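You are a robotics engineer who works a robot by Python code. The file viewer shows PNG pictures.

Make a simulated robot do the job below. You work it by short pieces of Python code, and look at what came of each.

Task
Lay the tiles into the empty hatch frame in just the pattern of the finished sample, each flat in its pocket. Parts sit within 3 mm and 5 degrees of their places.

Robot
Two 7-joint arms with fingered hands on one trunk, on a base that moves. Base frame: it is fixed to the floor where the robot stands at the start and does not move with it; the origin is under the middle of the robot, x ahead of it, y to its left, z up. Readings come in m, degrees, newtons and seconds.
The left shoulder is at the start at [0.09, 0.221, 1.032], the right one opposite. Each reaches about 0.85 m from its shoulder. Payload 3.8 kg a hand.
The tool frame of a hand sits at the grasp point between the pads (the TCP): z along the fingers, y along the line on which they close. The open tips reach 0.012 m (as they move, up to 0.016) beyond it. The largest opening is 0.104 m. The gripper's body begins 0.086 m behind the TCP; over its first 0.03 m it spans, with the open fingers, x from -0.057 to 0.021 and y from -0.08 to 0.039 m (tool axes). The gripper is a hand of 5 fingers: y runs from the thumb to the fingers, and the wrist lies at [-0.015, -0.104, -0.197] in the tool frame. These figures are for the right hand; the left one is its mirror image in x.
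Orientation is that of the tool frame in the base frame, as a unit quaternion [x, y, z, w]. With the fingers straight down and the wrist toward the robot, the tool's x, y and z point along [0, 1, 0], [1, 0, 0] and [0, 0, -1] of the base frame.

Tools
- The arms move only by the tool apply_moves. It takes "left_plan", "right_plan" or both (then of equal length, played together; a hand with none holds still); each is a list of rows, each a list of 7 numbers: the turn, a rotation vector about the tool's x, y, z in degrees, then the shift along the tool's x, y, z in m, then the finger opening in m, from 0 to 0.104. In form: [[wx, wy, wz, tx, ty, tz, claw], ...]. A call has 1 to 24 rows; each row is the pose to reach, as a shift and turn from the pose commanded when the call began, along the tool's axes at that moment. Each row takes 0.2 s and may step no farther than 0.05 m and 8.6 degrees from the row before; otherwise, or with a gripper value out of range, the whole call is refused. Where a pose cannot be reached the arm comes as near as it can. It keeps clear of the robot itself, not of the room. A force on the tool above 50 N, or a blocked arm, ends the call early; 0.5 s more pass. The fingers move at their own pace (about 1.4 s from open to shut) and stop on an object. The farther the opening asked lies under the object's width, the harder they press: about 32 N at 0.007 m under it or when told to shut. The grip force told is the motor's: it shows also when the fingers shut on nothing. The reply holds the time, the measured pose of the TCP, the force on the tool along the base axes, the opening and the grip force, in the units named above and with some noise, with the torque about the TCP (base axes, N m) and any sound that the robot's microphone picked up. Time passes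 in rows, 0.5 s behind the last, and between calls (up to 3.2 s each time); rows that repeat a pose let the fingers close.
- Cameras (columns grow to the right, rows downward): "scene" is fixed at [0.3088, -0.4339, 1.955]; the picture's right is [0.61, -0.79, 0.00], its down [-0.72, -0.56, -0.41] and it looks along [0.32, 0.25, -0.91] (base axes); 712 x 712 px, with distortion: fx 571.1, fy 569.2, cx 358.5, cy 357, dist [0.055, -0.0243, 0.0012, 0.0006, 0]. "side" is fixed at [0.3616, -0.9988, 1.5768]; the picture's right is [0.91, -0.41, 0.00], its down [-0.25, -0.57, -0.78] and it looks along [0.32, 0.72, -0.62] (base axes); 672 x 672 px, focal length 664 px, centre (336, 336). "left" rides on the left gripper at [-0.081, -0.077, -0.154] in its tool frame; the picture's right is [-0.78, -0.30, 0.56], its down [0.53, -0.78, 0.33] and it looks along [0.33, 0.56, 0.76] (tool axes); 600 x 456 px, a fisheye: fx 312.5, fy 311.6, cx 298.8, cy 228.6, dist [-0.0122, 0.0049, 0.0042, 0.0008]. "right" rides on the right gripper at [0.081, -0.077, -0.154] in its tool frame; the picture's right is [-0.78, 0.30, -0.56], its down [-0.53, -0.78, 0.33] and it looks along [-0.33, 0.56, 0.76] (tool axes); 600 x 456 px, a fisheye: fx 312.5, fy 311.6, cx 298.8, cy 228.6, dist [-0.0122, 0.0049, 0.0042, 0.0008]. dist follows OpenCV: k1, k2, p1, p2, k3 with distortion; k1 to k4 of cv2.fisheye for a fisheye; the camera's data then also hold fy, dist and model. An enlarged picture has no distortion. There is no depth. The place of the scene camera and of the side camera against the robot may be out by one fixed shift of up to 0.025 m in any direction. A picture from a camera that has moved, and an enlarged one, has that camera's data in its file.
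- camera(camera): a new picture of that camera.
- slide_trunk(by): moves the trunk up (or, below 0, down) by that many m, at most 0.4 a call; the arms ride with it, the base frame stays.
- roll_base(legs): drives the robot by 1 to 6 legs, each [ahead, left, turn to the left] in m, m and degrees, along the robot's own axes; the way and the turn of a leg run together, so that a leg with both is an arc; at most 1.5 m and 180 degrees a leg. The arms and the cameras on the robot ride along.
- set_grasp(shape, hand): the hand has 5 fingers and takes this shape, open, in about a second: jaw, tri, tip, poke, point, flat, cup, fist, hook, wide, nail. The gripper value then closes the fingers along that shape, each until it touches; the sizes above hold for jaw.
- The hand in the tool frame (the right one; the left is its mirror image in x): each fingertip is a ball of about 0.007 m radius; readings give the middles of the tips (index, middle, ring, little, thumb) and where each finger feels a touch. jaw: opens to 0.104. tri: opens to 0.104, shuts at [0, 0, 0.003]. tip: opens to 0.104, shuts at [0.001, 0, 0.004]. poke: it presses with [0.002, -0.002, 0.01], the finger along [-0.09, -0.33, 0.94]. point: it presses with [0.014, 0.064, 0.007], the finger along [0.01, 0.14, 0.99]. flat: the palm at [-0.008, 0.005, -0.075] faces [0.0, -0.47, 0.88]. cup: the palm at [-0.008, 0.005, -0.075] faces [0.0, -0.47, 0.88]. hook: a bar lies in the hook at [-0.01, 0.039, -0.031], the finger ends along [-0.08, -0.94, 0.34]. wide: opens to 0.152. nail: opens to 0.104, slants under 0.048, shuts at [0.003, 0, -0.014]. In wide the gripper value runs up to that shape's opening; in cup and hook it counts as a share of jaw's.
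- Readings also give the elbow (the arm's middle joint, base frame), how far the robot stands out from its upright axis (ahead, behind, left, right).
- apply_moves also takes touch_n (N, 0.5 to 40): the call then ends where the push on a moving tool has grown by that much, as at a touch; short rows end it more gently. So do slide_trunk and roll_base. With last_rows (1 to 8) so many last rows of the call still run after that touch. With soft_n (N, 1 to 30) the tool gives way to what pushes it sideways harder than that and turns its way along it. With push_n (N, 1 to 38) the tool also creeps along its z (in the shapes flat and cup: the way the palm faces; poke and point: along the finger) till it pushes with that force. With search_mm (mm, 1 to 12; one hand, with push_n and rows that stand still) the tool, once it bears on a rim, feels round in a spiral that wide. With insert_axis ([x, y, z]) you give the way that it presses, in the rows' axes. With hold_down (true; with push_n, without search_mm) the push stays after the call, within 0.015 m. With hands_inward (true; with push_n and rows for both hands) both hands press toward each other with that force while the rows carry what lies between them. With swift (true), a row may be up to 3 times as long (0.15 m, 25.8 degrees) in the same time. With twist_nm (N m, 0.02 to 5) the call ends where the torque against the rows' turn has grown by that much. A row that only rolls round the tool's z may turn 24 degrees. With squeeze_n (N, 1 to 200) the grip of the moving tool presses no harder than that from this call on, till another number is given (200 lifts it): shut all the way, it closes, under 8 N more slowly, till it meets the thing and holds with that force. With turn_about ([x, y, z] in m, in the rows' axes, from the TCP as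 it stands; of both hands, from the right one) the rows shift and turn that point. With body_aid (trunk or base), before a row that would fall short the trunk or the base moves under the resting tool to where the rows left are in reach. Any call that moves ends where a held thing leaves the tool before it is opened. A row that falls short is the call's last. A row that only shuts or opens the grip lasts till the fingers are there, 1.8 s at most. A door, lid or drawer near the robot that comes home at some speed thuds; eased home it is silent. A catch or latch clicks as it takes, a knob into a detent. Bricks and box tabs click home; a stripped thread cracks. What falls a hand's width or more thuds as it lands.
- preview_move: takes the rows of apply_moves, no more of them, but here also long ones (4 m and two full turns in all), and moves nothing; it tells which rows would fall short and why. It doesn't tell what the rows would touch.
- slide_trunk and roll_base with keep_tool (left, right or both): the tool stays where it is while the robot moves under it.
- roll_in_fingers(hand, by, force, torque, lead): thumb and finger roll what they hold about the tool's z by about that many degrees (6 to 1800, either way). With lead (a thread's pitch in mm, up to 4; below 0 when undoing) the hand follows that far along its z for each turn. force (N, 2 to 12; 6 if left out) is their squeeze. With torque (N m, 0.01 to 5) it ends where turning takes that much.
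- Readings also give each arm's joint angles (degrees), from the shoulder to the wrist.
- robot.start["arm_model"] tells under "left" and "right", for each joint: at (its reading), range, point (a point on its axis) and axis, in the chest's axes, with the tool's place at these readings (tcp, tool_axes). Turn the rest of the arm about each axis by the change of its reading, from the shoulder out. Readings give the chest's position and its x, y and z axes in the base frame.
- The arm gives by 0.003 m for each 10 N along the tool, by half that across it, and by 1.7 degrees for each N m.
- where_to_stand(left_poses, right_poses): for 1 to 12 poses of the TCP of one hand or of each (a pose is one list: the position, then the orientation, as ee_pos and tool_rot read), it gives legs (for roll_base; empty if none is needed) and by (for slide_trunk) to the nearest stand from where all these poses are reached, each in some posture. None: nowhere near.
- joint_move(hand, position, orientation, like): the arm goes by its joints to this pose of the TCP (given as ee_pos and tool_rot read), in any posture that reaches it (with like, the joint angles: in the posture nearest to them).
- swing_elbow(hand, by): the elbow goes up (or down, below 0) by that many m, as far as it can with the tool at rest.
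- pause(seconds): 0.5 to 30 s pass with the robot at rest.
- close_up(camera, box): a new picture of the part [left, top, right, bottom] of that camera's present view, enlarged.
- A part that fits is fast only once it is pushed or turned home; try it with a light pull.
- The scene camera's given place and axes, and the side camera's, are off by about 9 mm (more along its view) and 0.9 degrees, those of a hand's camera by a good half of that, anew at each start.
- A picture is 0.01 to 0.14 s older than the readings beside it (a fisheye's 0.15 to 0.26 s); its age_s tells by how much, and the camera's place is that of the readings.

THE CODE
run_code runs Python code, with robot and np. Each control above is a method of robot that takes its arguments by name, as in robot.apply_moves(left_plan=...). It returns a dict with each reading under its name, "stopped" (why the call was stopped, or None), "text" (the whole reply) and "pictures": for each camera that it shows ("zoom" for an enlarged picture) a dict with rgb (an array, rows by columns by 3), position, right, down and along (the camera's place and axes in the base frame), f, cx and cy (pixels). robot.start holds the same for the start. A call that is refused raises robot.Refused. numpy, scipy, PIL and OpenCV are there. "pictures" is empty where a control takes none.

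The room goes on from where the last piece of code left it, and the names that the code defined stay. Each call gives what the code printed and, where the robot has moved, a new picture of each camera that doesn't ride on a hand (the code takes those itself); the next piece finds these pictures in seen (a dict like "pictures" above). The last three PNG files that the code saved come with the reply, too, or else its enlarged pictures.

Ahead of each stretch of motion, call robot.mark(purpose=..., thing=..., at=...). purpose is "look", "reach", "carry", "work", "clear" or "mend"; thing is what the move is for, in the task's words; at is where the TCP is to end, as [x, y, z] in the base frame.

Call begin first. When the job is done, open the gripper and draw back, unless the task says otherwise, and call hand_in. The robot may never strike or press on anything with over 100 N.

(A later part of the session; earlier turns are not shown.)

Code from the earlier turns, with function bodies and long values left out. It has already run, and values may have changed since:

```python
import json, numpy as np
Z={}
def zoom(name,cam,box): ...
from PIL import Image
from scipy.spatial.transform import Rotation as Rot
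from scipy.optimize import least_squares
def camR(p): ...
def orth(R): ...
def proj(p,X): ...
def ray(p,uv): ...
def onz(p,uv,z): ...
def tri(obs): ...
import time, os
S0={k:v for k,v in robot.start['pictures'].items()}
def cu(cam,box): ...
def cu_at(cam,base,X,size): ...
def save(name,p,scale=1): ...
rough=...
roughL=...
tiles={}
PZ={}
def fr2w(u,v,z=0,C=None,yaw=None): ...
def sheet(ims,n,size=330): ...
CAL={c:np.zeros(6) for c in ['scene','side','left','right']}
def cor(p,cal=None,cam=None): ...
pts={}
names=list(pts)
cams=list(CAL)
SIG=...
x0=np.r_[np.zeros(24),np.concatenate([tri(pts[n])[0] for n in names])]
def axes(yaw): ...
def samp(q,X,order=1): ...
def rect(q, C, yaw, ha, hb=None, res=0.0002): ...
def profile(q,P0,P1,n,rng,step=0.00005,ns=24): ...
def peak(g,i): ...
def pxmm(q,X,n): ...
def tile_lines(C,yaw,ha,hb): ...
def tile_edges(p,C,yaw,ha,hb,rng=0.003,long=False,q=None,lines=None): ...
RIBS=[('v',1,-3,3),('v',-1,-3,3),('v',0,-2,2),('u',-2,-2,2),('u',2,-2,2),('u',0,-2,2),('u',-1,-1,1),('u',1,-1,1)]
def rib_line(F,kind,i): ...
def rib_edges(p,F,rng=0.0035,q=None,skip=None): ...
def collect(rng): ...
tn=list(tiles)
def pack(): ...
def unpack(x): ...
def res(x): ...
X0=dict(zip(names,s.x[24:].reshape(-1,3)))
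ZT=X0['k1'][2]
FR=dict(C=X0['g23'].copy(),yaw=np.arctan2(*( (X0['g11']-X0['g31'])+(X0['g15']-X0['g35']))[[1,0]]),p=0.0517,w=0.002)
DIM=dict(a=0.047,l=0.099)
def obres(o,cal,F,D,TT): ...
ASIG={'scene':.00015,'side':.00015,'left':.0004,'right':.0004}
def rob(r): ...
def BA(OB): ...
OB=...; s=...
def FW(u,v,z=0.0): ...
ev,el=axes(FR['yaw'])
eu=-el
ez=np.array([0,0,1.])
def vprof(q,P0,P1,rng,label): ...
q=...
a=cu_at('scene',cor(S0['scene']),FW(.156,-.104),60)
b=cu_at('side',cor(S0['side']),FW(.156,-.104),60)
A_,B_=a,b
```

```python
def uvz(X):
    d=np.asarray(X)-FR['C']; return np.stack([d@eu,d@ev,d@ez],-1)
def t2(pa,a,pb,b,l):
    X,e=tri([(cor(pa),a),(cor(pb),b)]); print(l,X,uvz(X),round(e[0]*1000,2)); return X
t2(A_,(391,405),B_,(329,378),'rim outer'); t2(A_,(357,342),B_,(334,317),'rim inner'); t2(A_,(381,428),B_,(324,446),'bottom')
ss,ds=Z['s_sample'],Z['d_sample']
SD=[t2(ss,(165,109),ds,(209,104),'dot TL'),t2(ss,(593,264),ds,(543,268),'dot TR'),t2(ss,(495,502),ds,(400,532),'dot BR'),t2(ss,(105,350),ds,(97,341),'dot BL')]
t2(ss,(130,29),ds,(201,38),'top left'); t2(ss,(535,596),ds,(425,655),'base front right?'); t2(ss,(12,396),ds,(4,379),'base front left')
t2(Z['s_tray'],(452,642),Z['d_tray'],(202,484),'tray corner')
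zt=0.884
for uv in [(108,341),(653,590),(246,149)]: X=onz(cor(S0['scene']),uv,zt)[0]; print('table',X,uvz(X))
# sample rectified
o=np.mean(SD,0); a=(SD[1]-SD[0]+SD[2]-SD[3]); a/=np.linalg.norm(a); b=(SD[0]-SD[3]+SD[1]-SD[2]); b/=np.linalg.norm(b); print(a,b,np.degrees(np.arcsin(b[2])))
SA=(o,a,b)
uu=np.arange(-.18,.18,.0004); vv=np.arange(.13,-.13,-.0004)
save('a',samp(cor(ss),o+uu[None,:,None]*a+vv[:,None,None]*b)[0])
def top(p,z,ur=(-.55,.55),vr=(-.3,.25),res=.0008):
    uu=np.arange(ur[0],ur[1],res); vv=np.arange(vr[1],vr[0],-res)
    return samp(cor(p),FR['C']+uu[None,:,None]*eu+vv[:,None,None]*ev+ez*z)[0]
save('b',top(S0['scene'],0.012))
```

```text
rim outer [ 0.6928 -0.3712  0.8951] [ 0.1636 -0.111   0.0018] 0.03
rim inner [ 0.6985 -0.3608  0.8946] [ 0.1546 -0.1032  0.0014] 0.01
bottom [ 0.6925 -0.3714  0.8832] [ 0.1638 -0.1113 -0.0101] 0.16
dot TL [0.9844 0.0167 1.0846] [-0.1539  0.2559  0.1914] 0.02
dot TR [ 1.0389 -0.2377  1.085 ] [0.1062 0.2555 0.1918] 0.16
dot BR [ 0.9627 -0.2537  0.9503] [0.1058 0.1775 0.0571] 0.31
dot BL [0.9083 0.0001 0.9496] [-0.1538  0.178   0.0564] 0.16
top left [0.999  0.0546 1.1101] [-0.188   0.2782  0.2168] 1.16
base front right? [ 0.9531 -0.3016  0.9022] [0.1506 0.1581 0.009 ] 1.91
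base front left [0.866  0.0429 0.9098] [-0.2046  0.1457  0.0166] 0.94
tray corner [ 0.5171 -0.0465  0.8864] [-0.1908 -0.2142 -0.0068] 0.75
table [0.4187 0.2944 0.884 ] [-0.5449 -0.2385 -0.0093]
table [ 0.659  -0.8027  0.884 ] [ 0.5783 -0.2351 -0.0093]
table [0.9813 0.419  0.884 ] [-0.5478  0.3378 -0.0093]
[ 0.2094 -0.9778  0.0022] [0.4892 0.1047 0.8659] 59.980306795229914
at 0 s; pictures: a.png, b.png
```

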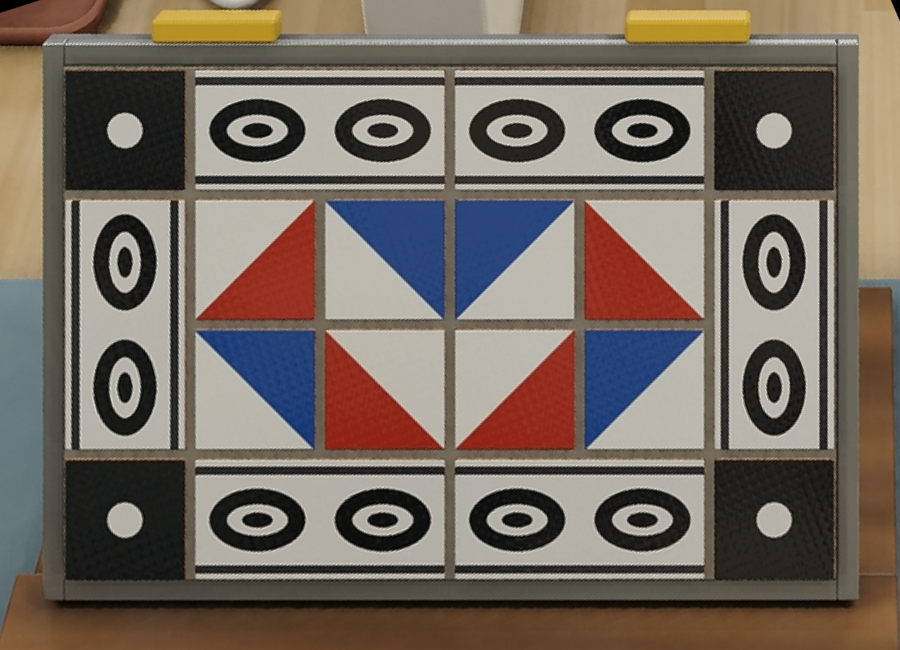

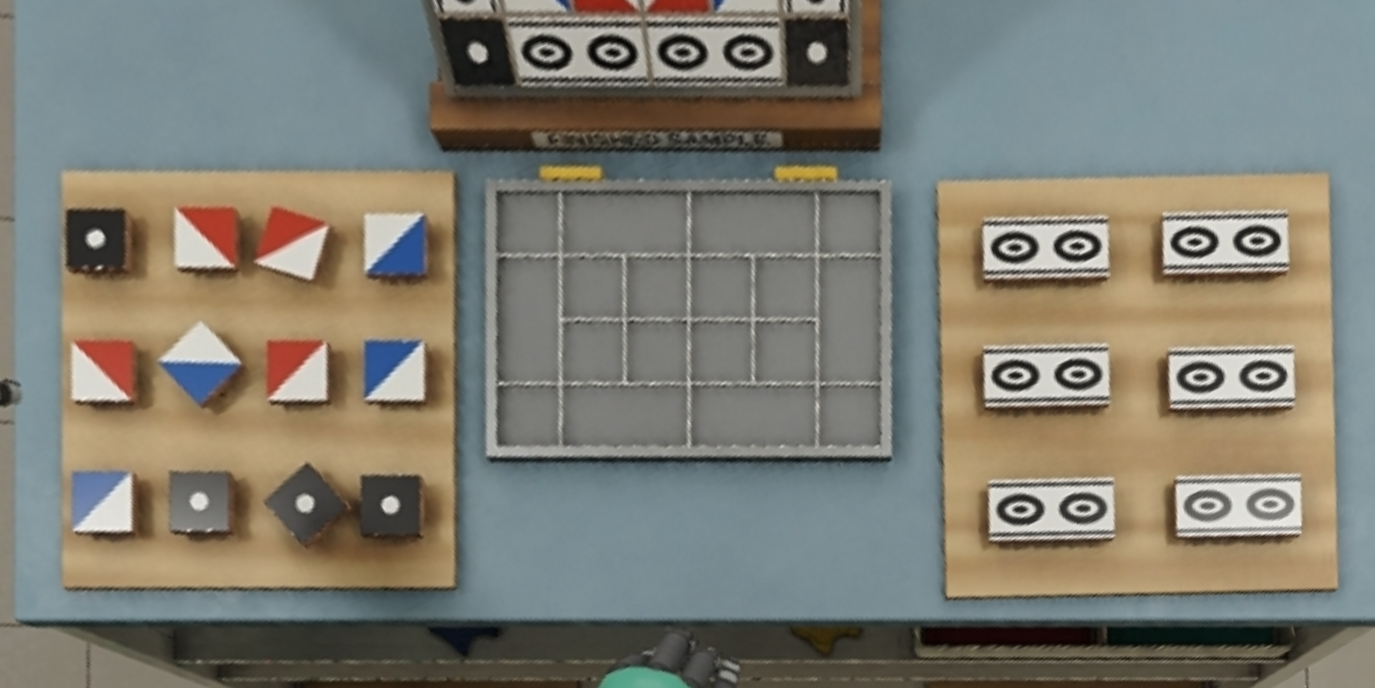

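```python
AM=robot.start['arm_model']
def toolR(psi_deg):
    # fingers down; psi: direction thumb->fingers, to the left of the frame's far direction
    a=FR['yaw']+np.radians(psi_deg); y=np.array([np.cos(a),np.sin(a),0]); z=np.array([0,0,-1.]); return np.stack([np.cross(y,z),y,z],1)
def pose7(X,psi): return list(map(float,X))+list(map(float,Rot.from_matrix(toolR(psi)).as_quat()))
def fk(h,q,full=False):
    m=AM[h]; R=np.eye(3); t=np.zeros(3); P=[];Ax=[]
    for i in range(7):
        ax=np.array(m['axis'][i]); ax/=np.linalg.norm(ax); p=np.array(m['point'][i])
        pw=R@p+t; aw=R@ax; P.append(pw); Ax.append(aw)
        Ri=Rot.from_rotvec(aw*np.radians(q[i]-m['at'][i])).as_matrix()
        R=Ri@R; t=Ri@(t-pw)+pw
    X=R@np.array(m['tcp'])+t; Rt=R@orth(np.array(m['tool_axes']).T)
    return (X,Rt,np.array(P),np.array(Ax)) if full else (X,Rt)
def ik(h,X,Rt,q0,iters=150):
    rg=np.array(AM[h]['range']); q=np.array(q0,float); mid=rg.mean(1); half=(rg[:,1]-rg[:,0])/2
    for it in range(iters):
        x,R,P,Ax=fk(h,q,True); e=np.r_[X-x,0.3*Rot.from_matrix(Rt@R.T).as_rotvec()]
        J=np.vstack([np.cross(Ax,x-P).T,0.3*Ax.T]); Ji=J.T@np.linalg.inv(J@J.T+1e-4*np.eye(6))
        n=(q-mid)/half; g=-n**5*0.15
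        dq=Ji@e+(np.eye(7)-Ji@J)@g*(it<iters-15); m=np.abs(dq).max()
        if m>0.25: dq*=0.25/m
        q=np.clip(q+np.degrees(dq),rg[:,0],rg[:,1])
        if m<2e-4 and it>5: break
    x,R,P,Ax=fk(h,q,True); err=np.linalg.norm(X-x)+0.3*np.linalg.norm(Rot.from_matrix(Rt@R.T).as_rotvec())
    return q,err,np.minimum(q-rg[:,0],rg[:,1]-q),P
Pp=0.052
def cell(u,v): return FW(u*FR['p'],v*FR['p'],0.015)
PLAN={ # tile: (hand, pick psi, cell u, v, place psi)
'rA':('left',0,-1.5,.5,-90),'rC':('left',0,.5,-.5,-90),'rD':('left',-90,1.5,.5,0),'rB':('left',-107.2,-.5,-.5,0),
'bA':('left',-90,-.5,.5,0),'bD':('left',0,-1.5,-.5,-90),'bB':('left',43.9,.5,.5,-90),'bC':('left',0,1.5,-.5,0),
'k1':('left',0,-2.5,1.5,0),'k2':('left',0,-2.5,-1.5,0),'k3':('left',-47.8,2.5,1.5,-90),'k4':('left',0,2.5,-1.5,0),
'L1':('right',1.2,-1,1.5,0),'L2':('right',1.2,1,1.5,0),'L3':('right',1.2,-2.5,0,90),'L4':('right',1.2,2.5,0,90),'L5':('right',1.2,-1,-1.5,0),'L6':('right',1.2,1,-1.5,0)}
lp=[pose7(tiles[k]['C'],PLAN[k][1]) for k in ['k1','rB','bB','bD','bA','rD']]+[pose7(cell(*PLAN[k][2:4]),PLAN[k][4]) for k in ['k3','k4','rD','bC','k1','bD']]
rp=[pose7(tiles[k]['C'],PLAN[k][1]) for k in ['L2','L6','L5']]+[pose7(cell(*PLAN[k][2:4]),PLAN[k][4]) for k in ['L1','L3','L4','L5']]
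print(robot.where_to_stand(left_poses=lp,right_poses=rp)['text'])
print(robot.where_to_stand(left_poses=lp)['text'])
print(robot.where_to_stand(right_poses=rp)['text'])
def chest(u,v,head,dz,pitch,fwd=0.0528):
    B=FW(u,v); B[2]=0; a=FR['yaw']+np.radians(head); Rz=Rot.from_euler('z',a).as_matrix()
    return B+Rz@np.array([fwd,0,1.0431+dz]),Rz@Rot.from_euler('y',pitch,degrees=True).as_matrix()
def evalstand(c,verbose=False):
    out={}
    for k,(h,p1,u,v,p2) in PLAN.items():
        for nm,X,ps in [('pick',tiles[k]['C'],p1),('put',cell(u,v),p2)]:
            q,e,mg,P=ik(h,c[1].T@(X-c[0]),c[1].T@toolR(ps),AM[h]['at'],80)
            out[(k,nm)]=(e,mg.min(),mg.argmin(),q,(c[1]@P[3]+c[0])[2])
    return out
t0=time.time()
for st in [(0,-.62,0,0,16.4),(0,-.62,0,.12,8),(-.05,-.62,0,.12,8),(0,-.62,0,.2,0),(0,-.68,0,.1,10)]:
    o=evalstand(chest(*st)); print(st,[(k,round(v[0],3),round(v[1]),int(v[2])+1) for k,v in o.items() if v[0]>0.002 or v[1]<12],round(time.time()-t0))
```

```text
legs: None
by: None
legs: [[0.15, -0.075, 0.0], [0.0, 0.0, -60.0]]
by: 0.0
legs: [[0.225, -0.3, 0.0], [0.0, 0.0, 15.0]]
by: -0.1
(0, -0.62, 0, 0, 16.4) [(('rB', 'pick'), np.float64(0.047), 1, 6), (('k3', 'put'), np.float64(0.059), 0, 4), (('k4', 'pick'), np.float64(0.0), 6, 4), (('L5', 'pick'), np.float64(0.0), 8, 4)] 2
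(0, -0.62, 0, 0.12, 8) [(('rB', 'pick'), np.float64(0.044), 11, 6), (('k3', 'put'), np.float64(0.055), 9, 2), (('k4', 'pick'), np.float64(0.0), 5, 4), (('L5', 'pick'), np.float64(0.0), 7, 4)] 4
(-0.05, -0.62, 0, 0.12, 8) [(('rB', 'pick'), np.float64(0.029), 13, 6), (('k3', 'put'), np.float64(0.086), 6, 2), (('k4', 'pick'), np.float64(0.0), 5, 4), (('L5', 'pick'), np.float64(0.0), 11, 4)] 7
(0, -0.62, 0, 0.2, 0) [(('rB', 'pick'), np.float64(0.053), 5, 4), (('bA', 'pick'), np.float64(0.003), 9, 4), (('k3', 'put'), np.float64(0.07), 0, 4), (('k4', 'pick'), np.float64(0.0), 11, 4)] 9
(0, -0.68, 0, 0.1, 10) [(('rA', 'put'), np.float64(0.011), 2, 4), (('rB', 'pick'), np.float64(0.103), 7, 4), (('bA', 'pick'), np.float64(0.053), 0, 4), (('bB', 'put'), np.float64(0.027), 18, 4), (('k3', 'put'), np.float64(0.115), 3, 4), (('L1', 'put'), np.float64(0.0), 11, 2), (('L3', 'put'), np.float64(0.035), 9, 2)] 11
at 0 s; pictures: scene, side
```

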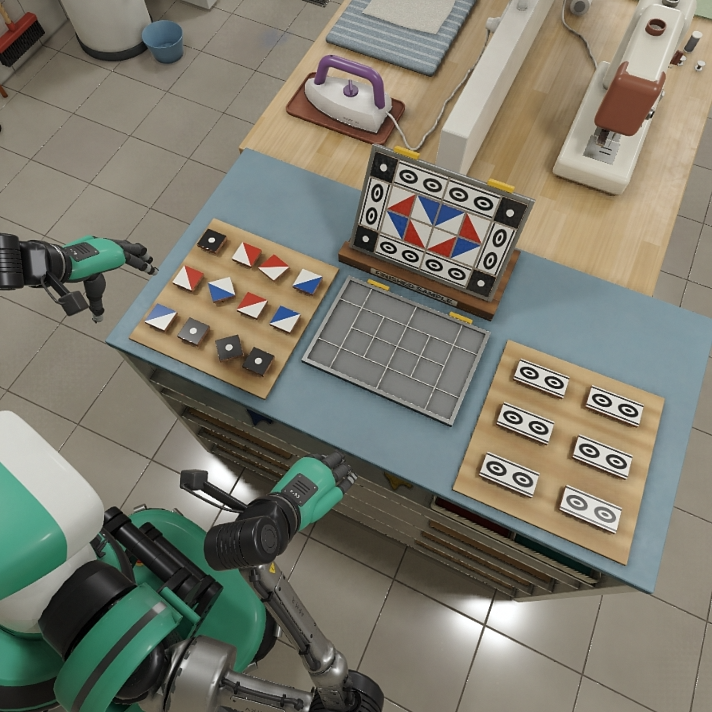

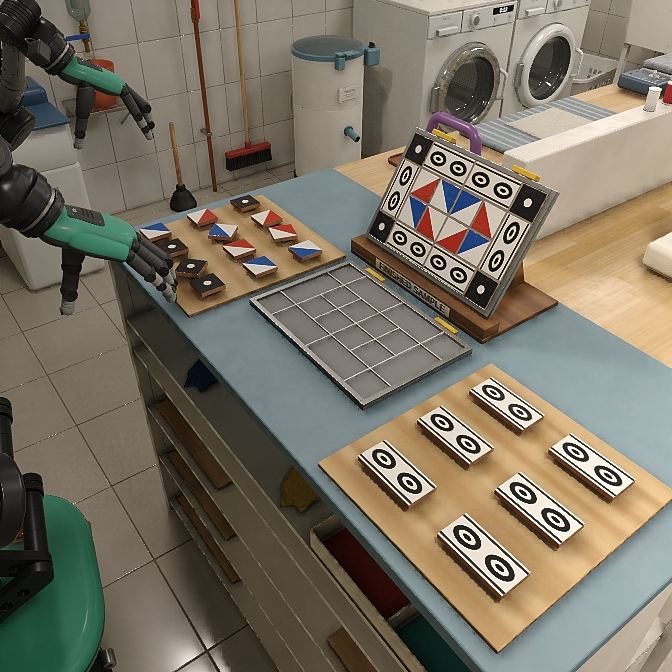

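```python
from PIL import ImageDraw
def draw(p,curves,scale=1.0):
    q=cor(p); im=Image.fromarray(p['rgb']); im=im.resize((int(im.width*scale),int(im.height*scale)),Image.LANCZOS); d=ImageDraw.Draw(im)
    for X,col in curves:
        X=np.asarray(X); ok=(X-q['position'])@q['along']>0.02
        uv=(proj(q,X)+.5)*scale-.5
        for i in range(len(uv)-1):
            if ok[i] and ok[i+1]: d.line([tuple(uv[i]),tuple(uv[i+1])],fill=col,width=1)
    return np.array(im)
th=np.linspace(0,2*np.pi,100)
def circ(r,z): return np.stack([r*np.cos(th),r*np.sin(th),0*th+z],1)
cv=[(circ(.3,0.0),'red'),(circ(.3,.15),'yellow'),(circ(.3,.3),'blue')]
ul=np.linspace(-.55,.58,30)
for v,z,c in [(-.237,0.883,'red'),(-.237,0.0,'red'),(-.237,.3,'blue')]:
    X=FW(ul,0*ul+v); X[:,2]=z; cv.append((X,c))
a=cu('scene',[60,440,340,712]); b=cu('side',[0,380,292,672])
save('a',np.hstack([draw(a,cv)[:672],draw(b,cv)[:672]]))
save('b',np.hstack([draw(Z['left0'],cv,1.3),draw(Z['right0'],cv,1.3)]))
save('c',np.hstack([draw(S0['scene'],cv)[:672],draw(S0['side'],cv)]))
```

```text
at 0 s; pictures: a.png, b.png, c.png
```

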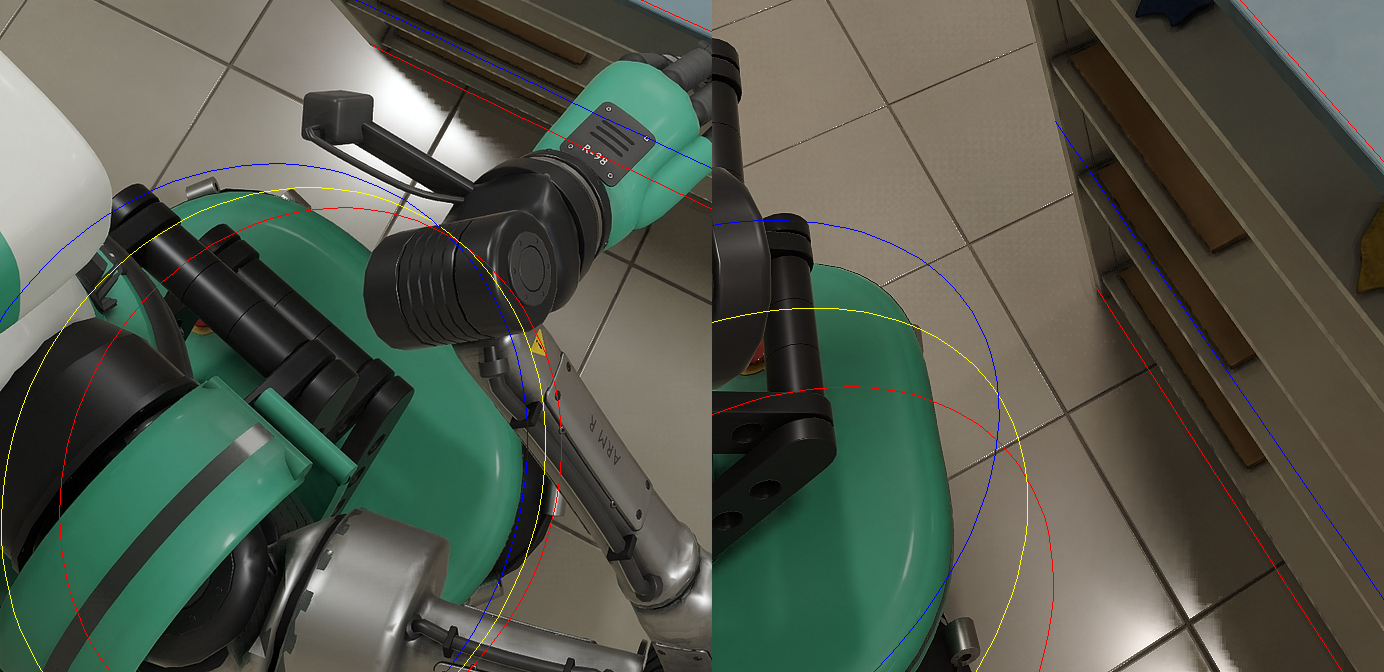

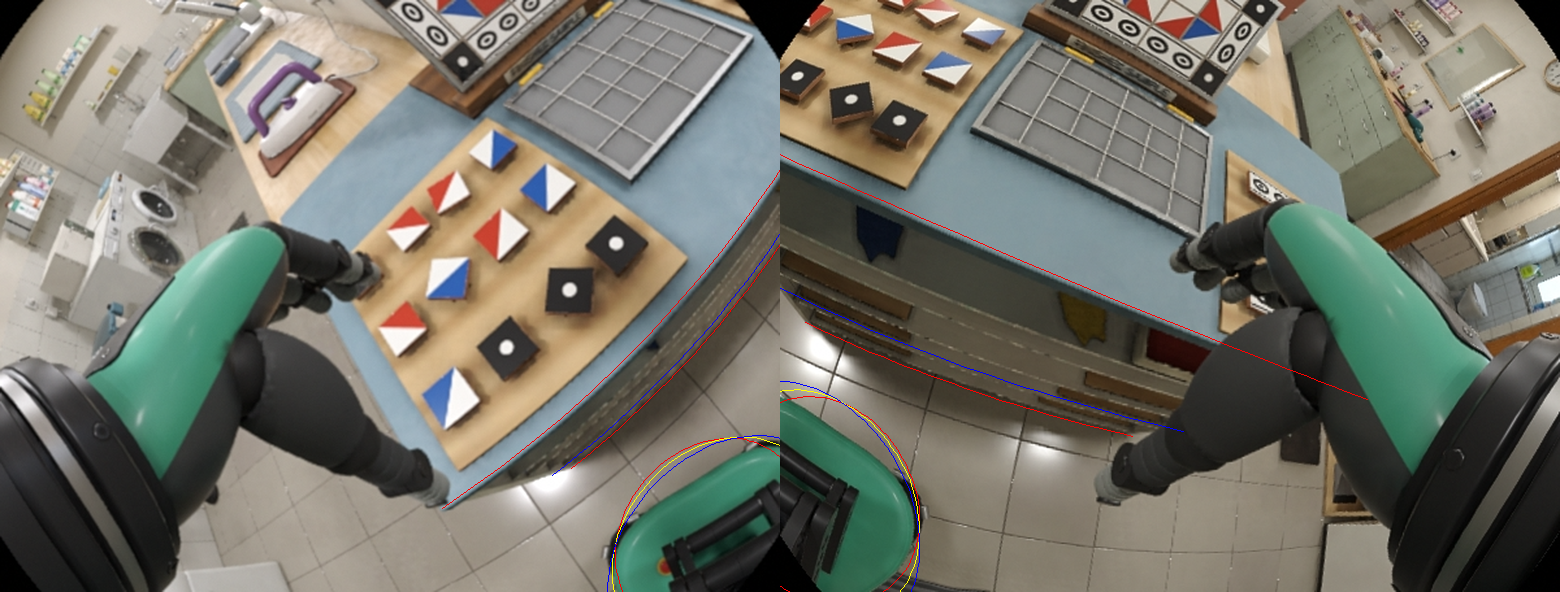

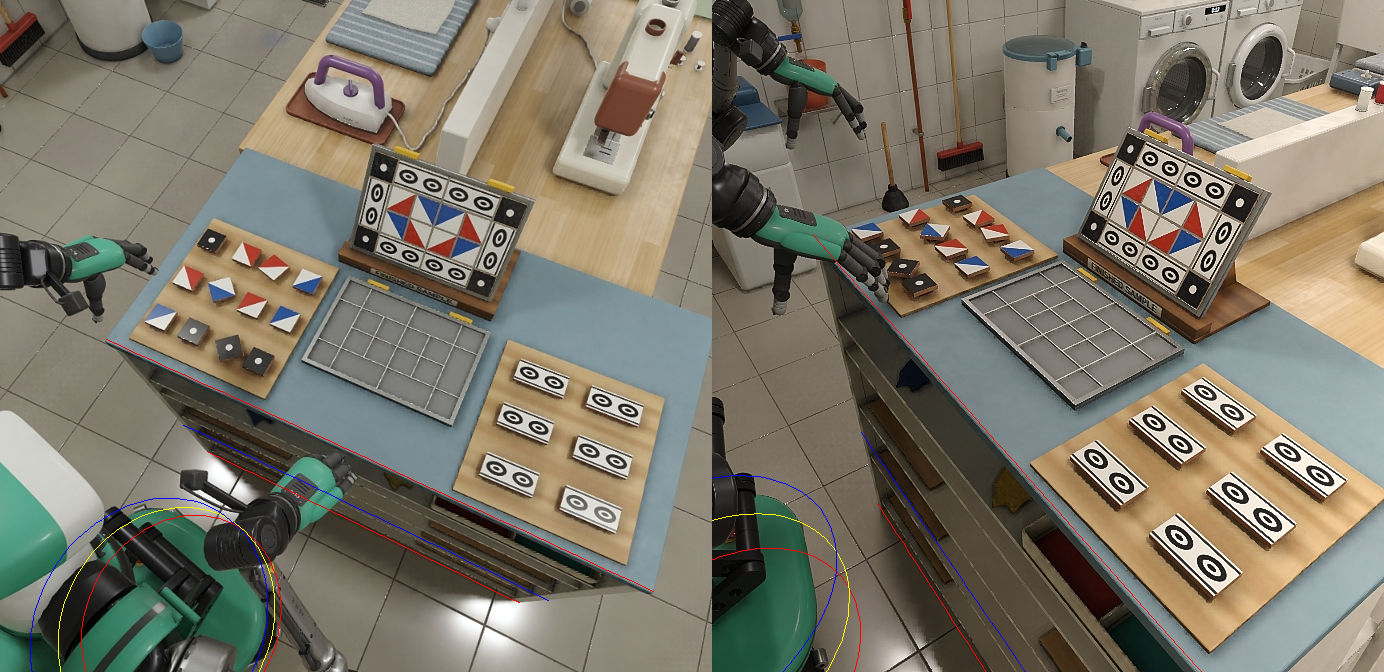

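```python
def base_front(head):
    pts_=[]
    for a in (60,-60,180):
        for s_ in (-.085,0,.085):
            c,sn=np.cos(np.radians(a+head)),np.sin(np.radians(a+head)); pts_.append((0.318 if s_==0 else .305)*c-s_*sn)
    for s_ in (-.12,.12): pts_.append(.25*np.cos(np.radians(head))+s_*np.sin(np.radians(head)))
    return max(pts_)
def wrist(h,X,psi): return X+toolR(psi)@np.array([-.015 if h=='right' else .015,-.104,-.197])
def dists(c,keys):
    o={}
    for k in keys:
        h,p1,u,v,p2=PLAN[k]; sh=c[0]+c[1]@np.array(AM[h]['point'][1])
        o[k+'p']=np.linalg.norm(wrist(h,tiles[k]['C'],p1)-sh); o[k+'s']=np.linalg.norm(wrist(h,cell(u,v),p2)-sh)
    return o
for q4 in (2,20,30,40,50,60,130,144):
    q=list(AM['left']['at']); q[3]=q4; _,_,P,_=fk('left',q,True); print(q4,round(np.linalg.norm(P[5]-P[1]),3),end='; ')
print()
PLAN['k3']=('left',-47.8,2.5,1.5,0)
LK=[k for k in PLAN if PLAN[k][0]=='left']; RK=[k for k in PLAN if PLAN[k][0]=='right']
for keys,nm in [(LK,'left'),(RK,'right'),(LK+RK,'both')]:
    best=[]
    for head in range(-45,31,5):
        for u in np.arange(-.3,.3,.02):
            v=-.237-.04-base_front(head)
            for vv in (v,v-.03,v-.06):
                d=dists(chest(u,vv,head,.2,0,0.0),keys); best.append((max(d.values()),min(d.values()),head,round(u,2),round(vv,3),max(d,key=d.get),min(d,key=d.get)))
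    best=[b for b in best if b[1]>.245]; best.sort()
    print(nm); 
    seen_=set()
    for b in best:
        if b[2] not in seen_: seen_.add(b[2]); print('  ',np.round(b[:2],3),b[2:])
        if len(seen_)>8: break
```

```text
2 0.621; 20 0.621; 30 0.614; 40 0.603; 50 0.587; 60 0.567; 130 0.317; 144 0.25; 
left
   [0.598 0.247] (-35, np.float64(-0.1), np.float64(-0.619), 'rBp', 'k4p')
   [0.602 0.253] (-10, np.float64(-0.06), np.float64(-0.544), 'k3s', 'k4p')
   [0.603 0.246] (-15, np.float64(-0.08), np.float64(-0.553), 'k3s', 'k4p')
   [0.604 0.255] (-30, np.float64(-0.1), np.float64(-0.614), 'k3s', 'k4p')
   [0.604 0.255] (-45, np.float64(-0.14), np.float64(-0.654), 'rBp', 'k4p')
   [0.609 0.245] (-25, np.float64(0.0), np.float64(-0.576), 'rBp', 'k4p')
   [0.611 0.247] (-20, np.float64(0.0), np.float64(-0.565), 'rBp', 'k4p')
   [0.611 0.25 ] (-40, np.float64(0.02), np.float64(-0.593), 'rBp', 'k4p')
   [0.614 0.263] (-5, np.float64(-0.06), np.float64(-0.537), 'k3s', 'k4p')
right
   [0.511 0.276] (30, np.float64(-0.02), np.float64(-0.584), 'L2p', 'L5p')
   [0.517 0.275] (25, np.float64(-0.02), np.float64(-0.576), 'L3s', 'L5p')
   [0.52  0.284] (20, np.float64(-0.04), np.float64(-0.565), 'L2p', 'L5p')
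   [0.527 0.282] (15, np.float64(-0.04), np.float64(-0.553), 'L3s', 'L5p')
   [0.533 0.295] (10, np.float64(-0.06), np.float64(-0.544), 'L2p', 'L5p')
   [0.543 0.3  ] (5, np.float64(-0.06), np.float64(-0.537), 'L3s', 'L5p')
   [0.554 0.305] (0, np.float64(-0.06), np.float64(-0.527), 'L3s', 'L5p')
   [0.577 0.335] (-5, np.float64(-0.08), np.float64(-0.537), 'L2p', 'L5p')
   [0.6   0.356] (-10, np.float64(-0.08), np.float64(-0.544), 'L3s', 'L5p')
both
   [0.606 0.253] (-10, np.float64(-0.06), np.float64(-0.544), 'L3s', 'k4p')
   [0.614 0.263] (-5, np.float64(-0.06), np.float64(-0.537), 'k3s', 'k4p')
   [0.623 0.27 ] (0, np.float64(-0.04), np.float64(-0.527), 'rBp', 'k4p')
   [0.626 0.246] (-15, np.float64(-0.08), np.float64(-0.553), 'L3s', 'k4p')
   [0.647 0.296] (5, np.float64(-0.06), np.float64(-0.537), 'k3s', 'k4p')
   [0.671 0.248] (-20, np.float64(-0.12), np.float64(-0.565), 'L2p', 'k4p')
   [0.671 0.295] (10, np.float64(-0.06), np.float64(-0.544), 'rBp', 'L5p')
   [0.699 0.293] (15, np.float64(-0.06), np.float64(-0.553), 'rBp', 'L5p')
   [0.706 0.245] (-25, np.float64(0.0), np.float64(-0.576), 'L3s', 'k4p')
at 0 s; pictures: none, as the robot has not moved
```

```python
LAST={}
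def show(r,hs=('left','right'),keys=('ee_pos','tool_rot','force','grip_width','grip_force','joint angles','elbow')):
    LAST.update(r)
    print('t',r.get('t'),'stopped',r.get('stopped'))
    for h in hs:
        print(h,{k:r.get(h+'_'+k) for k in keys})
robot.mark(purpose='reach',thing='tiles',at=[0.4735,0.1751,1.1249])
r=robot.slide_trunk(by=0.15,keep_tool='both'); LAST.update(r); print(r['text'])
```

```text
t: 3.0
left_ee_pos: [0.4734, 0.1741, 1.1245]
left_tool_rot: [0.707, 0.707, -0.001, -0.001]
left_force: [0.8, 0.4, 0.4]
left_wrist_torque: [0.01, 0.01, 0.03]
left_grip_width: 0.1036
left_grip_force: 0.0
left_shape: jaw
left_fingertips: [[-0.0061, 0.0582, 0.002], [0.0111, 0.0587, 0.004], [0.0277, 0.0592, -0.0004], [0.044, 0.0572, -0.0195], [-0.0001, -0.0587, 0.0025]]
left_joint angles: [91.3, 57.7, -63.7, 121.3, 67.6, -92.7, 58.3]
left_elbow: [0.2145, 0.4519, 1.2013]
right_ee_pos: [0.3989, -0.2723, 1.1008]
right_tool_rot: [0.707, 0.707, -0.001, 0.0]
right_force: [-0.2, -0.5, -0.5]
right_wrist_torque: [0.03, 0.02, -0.01]
right_grip_width: 0.1036
right_grip_force: 0.1
right_shape: jaw
right_fingertips: [[0.0063, 0.058, 0.0025], [-0.0106, 0.0592, 0.0045], [-0.0285, 0.0588, -0.0005], [-0.043, 0.0566, -0.0191], [-0.0005, -0.0587, 0.0021]]
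right_joint angles: [71.6, 87.9, -45.2, 136.9, 77.2, -80.7, 49.3]
right_elbow: [0.0734, -0.5142, 1.2044]
trunk travel left (down, up): [-0.275, 0.181]
robot x, y, heading: [-0.0025, 0.004, 0.3]
stands out: [0.549, 0.316, 0.527, 0.58]
chest position: [-0.0037, 0.0002, 1.2022]
chest axes: [[0.9961, 0.0, -0.0884], [0.0, 1.0, 0.0], [0.0884, 0.0, 0.9961]]
at 3 s; pictures: scene, side
```

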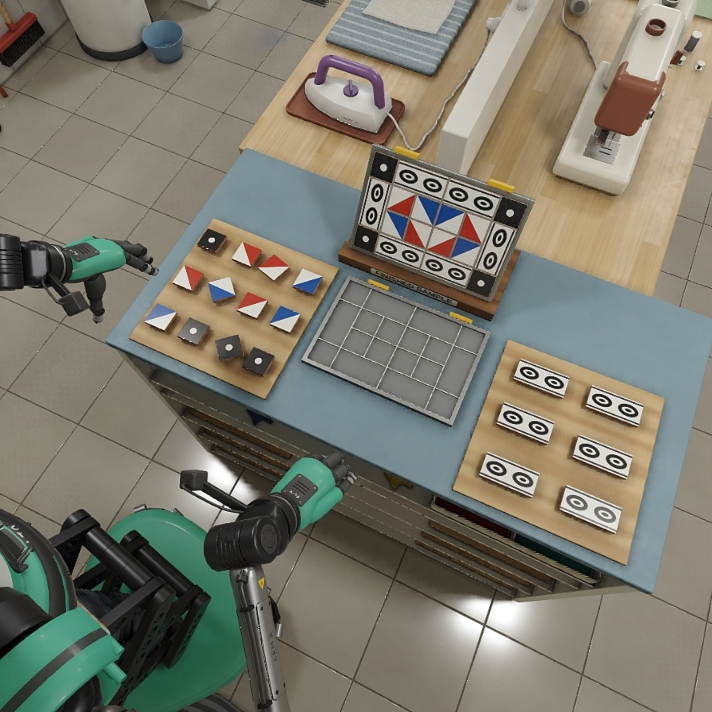

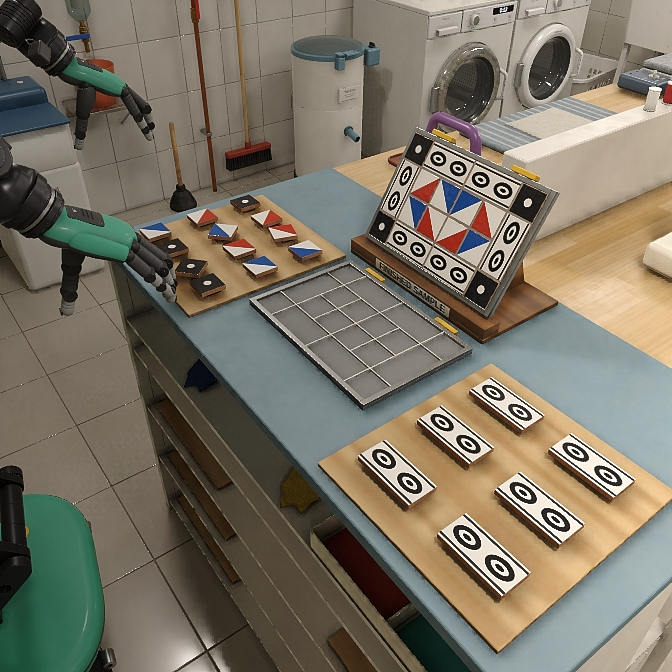

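```python
PLAN['k4']=('right',0,2.5,1.5,0); PLAN['k3']=('left',-47.8,2.5,-1.5,-90)
best=[]
for head in range(-20,11,2):
    for u in np.arange(-.2,.1,.01):
        v=-.237-.04-base_front(head)
        d=dists(chest(u,v,head,.159,5.07,-0.0037),list(PLAN)); best.append((max(d.values()),min(d.values()),head,round(u,2),round(v,3),max(d,key=d.get),min(d,key=d.get)))
best=[b for b in best if b[1]>.265]; best.sort(); seen_=set()
for b in best:
    if b[2] not in seen_: seen_.add(b[2]); print('  ',np.round(b[:2],3),b[2:])
for st in [(-.09,-.54,-8),(-.07,-.535,-4),(-.10,-.535,-4)]:
    c=chest(*st,.159,5.07,-0.0037); o=evalstand(c); d=dists(c,list(PLAN))
    print(st,[(k,round(v[0],3),round(v[1]),int(v[2])+1) for k,v in o.items() if v[0]>0.002 or v[1]<15],{k:round(float(x),3) for k,x in d.items() if x>.56 or x<.29})
a=cu('side',[0,420,252,672]); b=cu('scene',[40,470,282,712]); save('a',np.hstack([a['rgb'],b['rgb'][:672]]))
A_,B_=a,b
```

```text
[0.597 0.269] (-8, np.float64(-0.07), np.float64(-0.541), 'rBp', 'k2p')
   [0.598 0.266] (-10, np.float64(-0.07), np.float64(-0.544), 'L3s', 'k2p')
   [0.599 0.268] (-6, np.float64(-0.08), np.float64(-0.538), 'rBp', 'k2p')
   [0.601 0.267] (-4, np.float64(-0.09), np.float64(-0.535), 'rBp', 'k2p')
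   [0.603 0.266] (-2, np.float64(-0.1), np.float64(-0.531), 'rBp', 'k2p')
   [0.605 0.266] (0, np.float64(-0.11), np.float64(-0.527), 'rBp', 'k2p')
   [0.61  0.269] (-12, np.float64(-0.06), np.float64(-0.546), 'L3s', 'k2p')
   [0.615 0.273] (2, np.float64(-0.12), np.float64(-0.531), 'rBp', 'k2p')
   [0.621 0.267] (-14, np.float64(-0.06), np.float64(-0.55), 'L3s', 'k2p')
   [0.626 0.284] (4, np.float64(-0.12), np.float64(-0.535), 'rBp', 'k2p')
   [0.633 0.268] (-16, np.float64(-0.06), np.float64(-0.555), 'L3s', 'k2p')
   [0.637 0.292] (6, np.float64(-0.13), np.float64(-0.538), 'bBs', 'k2p')
   [0.645 0.268] (-18, np.float64(-0.06), np.float64(-0.561), 'L3s', 'k2p')
   [0.647 0.302] (8, np.float64(-0.13), np.float64(-0.541), 'rBp', 'k2p')
   [0.656 0.269] (-20, np.float64(-0.06), np.float64(-0.565), 'L3s', 'k2p')
   [0.658 0.304] (10, np.float64(-0.13), np.float64(-0.544), 'rBp', 'L6s')
(-0.09, -0.54, -8) [(('bD', 'pick'), np.float64(0.0), 10, 4), (('k2', 'pick'), np.float64(0.0), 2, 4), (('k3', 'pick'), np.float64(0.0), 9, 4)] {'rBp': 0.592, 'bBs': 0.57, 'k2p': 0.26, 'L2p': 0.589, 'L3s': 0.581, 'L4s': 0.567}
(-0.07, -0.535, -4) [(('bD', 'pick'), np.float64(0.0), 14, 4), (('k2', 'pick'), np.float64(0.0), 5, 4), (('k3', 'pick'), np.float64(0.0), 12, 4), (('L5', 'pick'), np.float64(0.0), 13, 4)] {'rBp': 0.605, 'bAp': 0.565, 'bBs': 0.573, 'k2p': 0.275, 'L2p': 0.561, 'L3s': 0.567}
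(-0.1, -0.535, -4) [(('bD', 'pick'), np.float64(0.0), 10, 4), (('k2', 'pick'), np.float64(0.0), 3, 4), (('k3', 'pick'), np.float64(0.0), 10, 4)] {'rDs': 0.564, 'rBp': 0.6, 'bAp': 0.563, 'bBs': 0.585, 'k2p': 0.263, 'L2p': 0.578}
at 3 s; pictures: a.png
```

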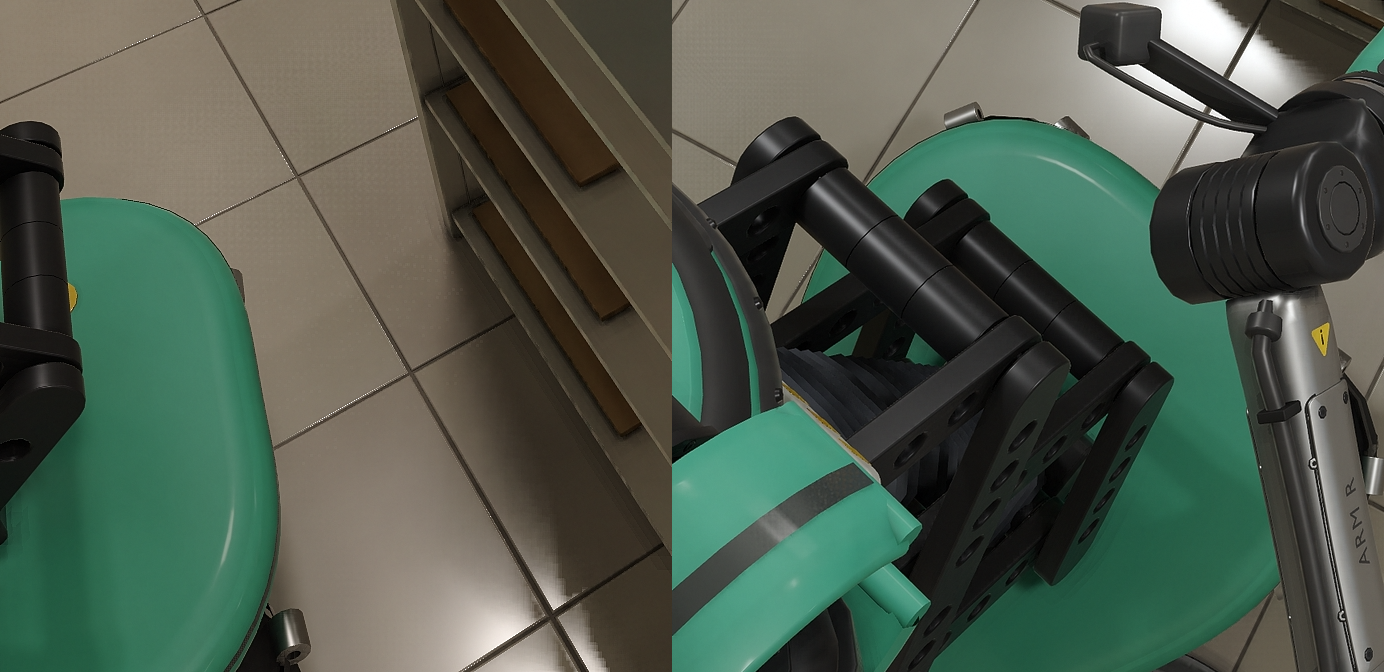

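```python
for a,b in [((290,630),(673,362)),((238,285),(399,126))]:
    X,e=tri([(cor(A_),a),(cor(B_),b)]); print(X,e)
for z in (.1,.15,.2,.25):
    print(z,onz(cor(A_),[(250,330),(266,400),(278,480),(278,560)],z)[:,:2].round(3).tolist(),onz(cor(B_),[(440,160),(487,200)],z)[:,:2].round(3).tolist())
for uv in [(455,240),(560,420),(640,560)]: print('cabinet foot',uvz(onz(cor(A_),uv,0)[0]))
```

```text
[ 0.2205 -0.1921  0.1966] [0.0013755390217100058, 0.0013755390217100952]
[0.2201 0.1876 0.1504] [0.0006468025550621023, 0.0006468025550620483]
0.1 [[0.219, 0.172], [0.222, 0.09], [0.22, 0.004], [0.208, -0.071]] [[0.218, 0.146], [0.218, 0.078]]
0.15 [[0.224, 0.133], [0.227, 0.053], [0.225, -0.03], [0.214, -0.102]] [[0.22, 0.13], [0.221, 0.065]]
0.2 [[0.229, 0.094], [0.232, 0.017], [0.23, -0.063], [0.22, -0.133]] [[0.223, 0.115], [0.223, 0.051]]
0.25 [[0.235, 0.054], [0.237, -0.02], [0.235, -0.097], [0.225, -0.164]] [[0.226, 0.099], [0.226, 0.037]]
cabinet foot [-0.5274 -0.2358 -0.8933]
cabinet foot [-0.2711 -0.2442 -0.8933]
cabinet foot [-0.1016 -0.251  -0.8933]
at 3 s; pictures: none, as the robot has not moved
```

```python
tgt=FW(-0.07,-0.535); turn=np.degrees(FR['yaw'])-6
leg=Rot.from_euler('z',-turn/2,degrees=True).apply([tgt[0],tgt[1],0])
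print(tgt,turn,leg)
at=Rot.from_euler('z',turn,degrees=True).apply([0.4734,0.1741,1.1245])+[tgt[0],tgt[1],0]
robot.mark(purpose='reach',thing='tiles',at=at.round(3).tolist())
r=robot.roll_base(legs=[[float(leg[0]),float(leg[1]),float(turn)]]); print(r['text'])
r=robot.set_grasp(shape='tri',hand='left'); LAST.update(r); print(r['text'])
```

```text
[ 0.2291 -0.2323  0.8933] 6.185496089143932 [ 0.2162 -0.2443  0.    ]
t: 5.7
left_ee_pos: [0.6828, -0.0098, 1.1248]
left_tool_rot: [0.667, 0.745, 0.0, -0.001]
left_force: [0.6, -0.1, -0.6]
left_wrist_torque: [0.0, 0.03, -0.01]
left_grip_width: 0.1036
left_grip_force: 0.1
left_shape: jaw
left_fingertips: [[-0.0061, 0.0582, 0.002], [0.0111, 0.0587, 0.004], [0.0277, 0.0592, -0.0004], [0.044, 0.0572, -0.0195], [-0.0001, -0.0587, 0.0025]]
left_joint angles: [91.4, 57.6, -63.7, 121.3, 67.7, -92.8, 58.3]
left_elbow: [0.3925, 0.2429, 1.2004]
right_ee_pos: [0.6576, -0.4597, 1.1017]
right_tool_rot: [0.668, 0.744, -0.001, -0.001]
right_force: [0.7, 0.1, 0.3]
right_wrist_torque: [-0.02, -0.01, 0.01]
right_grip_width: 0.1036
right_grip_force: 0.1
right_shape: jaw
right_fingertips: [[0.0063, 0.058, 0.0025], [-0.0106, 0.0592, 0.0045], [-0.0285, 0.0588, -0.0005], [-0.043, 0.0566, -0.0191], [-0.0005, -0.0587, 0.0021]]
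right_joint angles: [71.6, 87.9, -45.2, 136.9, 77.2, -80.8, 49.2]
right_elbow: [0.3629, -0.7338, 1.2087]
trunk travel left (down, up): [-0.275, 0.182]
robot x, y, heading: [0.2306, -0.2312, 6.1]
stands out: [0.55, 0.346, 0.526, 0.581]
chest position: [0.2274, -0.2338, 1.2029]
chest axes: [[0.9901, 0.1085, -0.0892], [-0.1088, 0.9941, 0.0008], [0.0888, 0.0089, 0.996]]
t: 6.6
left_ee_pos: [0.681, -0.0082, 1.1261]
left_tool_rot: [0.667, 0.745, 0.0, -0.001]
left_force: [0.3, 0.0, 0.4]
left_wrist_torque: [0.0, -0.02, -0.01]
left_grip_width: 0.1021
left_grip_force: 0.0
left_shape: tri
left_fingertips: [[-0.0084, 0.0581, 0.0028], [0.0092, 0.0587, 0.0043], [0.0252, -0.0075, -0.0504], [0.0353, -0.0091, -0.055], [-0.0001, -0.0587, 0.0025]]
left_joint angles: [91.4, 57.6, -63.7, 121.3, 67.7, -92.8, 58.3]
left_elbow: [0.3973, 0.2403, 1.2043]
right_ee_pos: [0.6561, -0.4599, 1.1003]
right_tool_rot: [0.668, 0.744, 0.0, 0.0]
right_force: [0.1, -0.3, -0.4]
right_wrist_torque: [0.0, 0.0, -0.01]
right_grip_width: 0.1036
right_grip_force: 0.0
right_shape: jaw
right_fingertips: [[0.0063, 0.058, 0.0025], [-0.0106, 0.0592, 0.0045], [-0.0285, 0.0588, -0.0005], [-0.043, 0.0566, -0.0191], [-0.0005, -0.0587, 0.0021]]
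right_joint angles: [71.6, 87.9, -45.2, 136.9, 77.2, -80.8, 49.2]
right_elbow: [0.358, -0.734, 1.2049]
trunk travel left (down, up): [-0.275, 0.182]
robot x, y, heading: [0.2304, -0.231, 6.1]
stands out: [0.549, 0.346, 0.527, 0.58]
chest position: [0.225, -0.2343, 1.2036]
chest axes: [[0.9902, 0.1084, -0.0882], [-0.1088, 0.9941, -0.0001], [0.0876, 0.0097, 0.9961]]
at 7 s; pictures: scene, side
```

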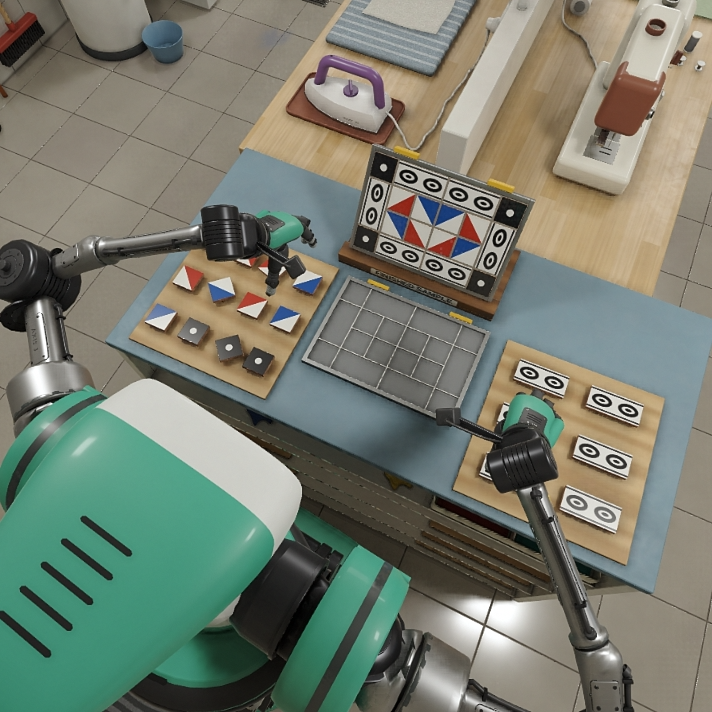

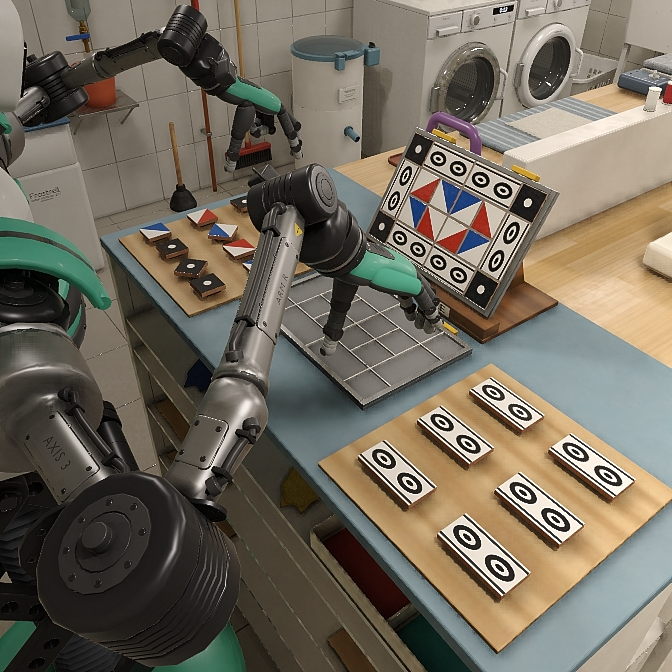

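```python
rs=[robot.camera(camera='left') for _ in range(5)]
print(rs[0].keys()); print(rs[0]['text'])
for r in rs: print(r.get('t'),r.get('left_ee_pos'),r['pictures']['left']['position'],r['pictures']['left']['along'])
L1=rs[-1]['pictures']['left']; L1['cam']='left'
R1=robot.camera(camera='right')['pictures']['right']; R1['cam']='right'
def model_curves():
    cv=[]
    for kind,i,a,b in RIBS:
        M,t,n=rib_line(FR,kind,i); cv.append((M+t*np.linspace(a,b,12)[:,None]*FR['p'],'red'))
    for k,t in tiles.items():
        e1,e2=axes(t['yaw']); ha=DIM['l' if t['long'] else 'a']/2; hb=DIM['a']/2
        cv.append((np.array([t['C']+e1*ha*a+e2*hb*b for a,b in [(1,1),(1,-1),(-1,-1),(-1,1),(1,1)]]),'lime'))
    return cv
save('a',draw(L1,model_curves(),2)); save('b',draw(R1,model_curves(),2))
```

```text
dict_keys(['stopped', 'text', 'taken', 'pictures'])
taken
None None [ 0.6131 -0.0978  1.2809] [ 0.5155  0.3941 -0.7609]
None None [ 0.6131 -0.0978  1.2809] [ 0.5155  0.3941 -0.7609]
None None [ 0.6131 -0.0978  1.2809] [ 0.5155  0.3941 -0.7609]
None None [ 0.6131 -0.0978  1.2809] [ 0.5155  0.3941 -0.7609]
None None [ 0.6131 -0.0978  1.2809] [ 0.5155  0.3941 -0.7609]
at 7 s; pictures: a.png, b.png
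```

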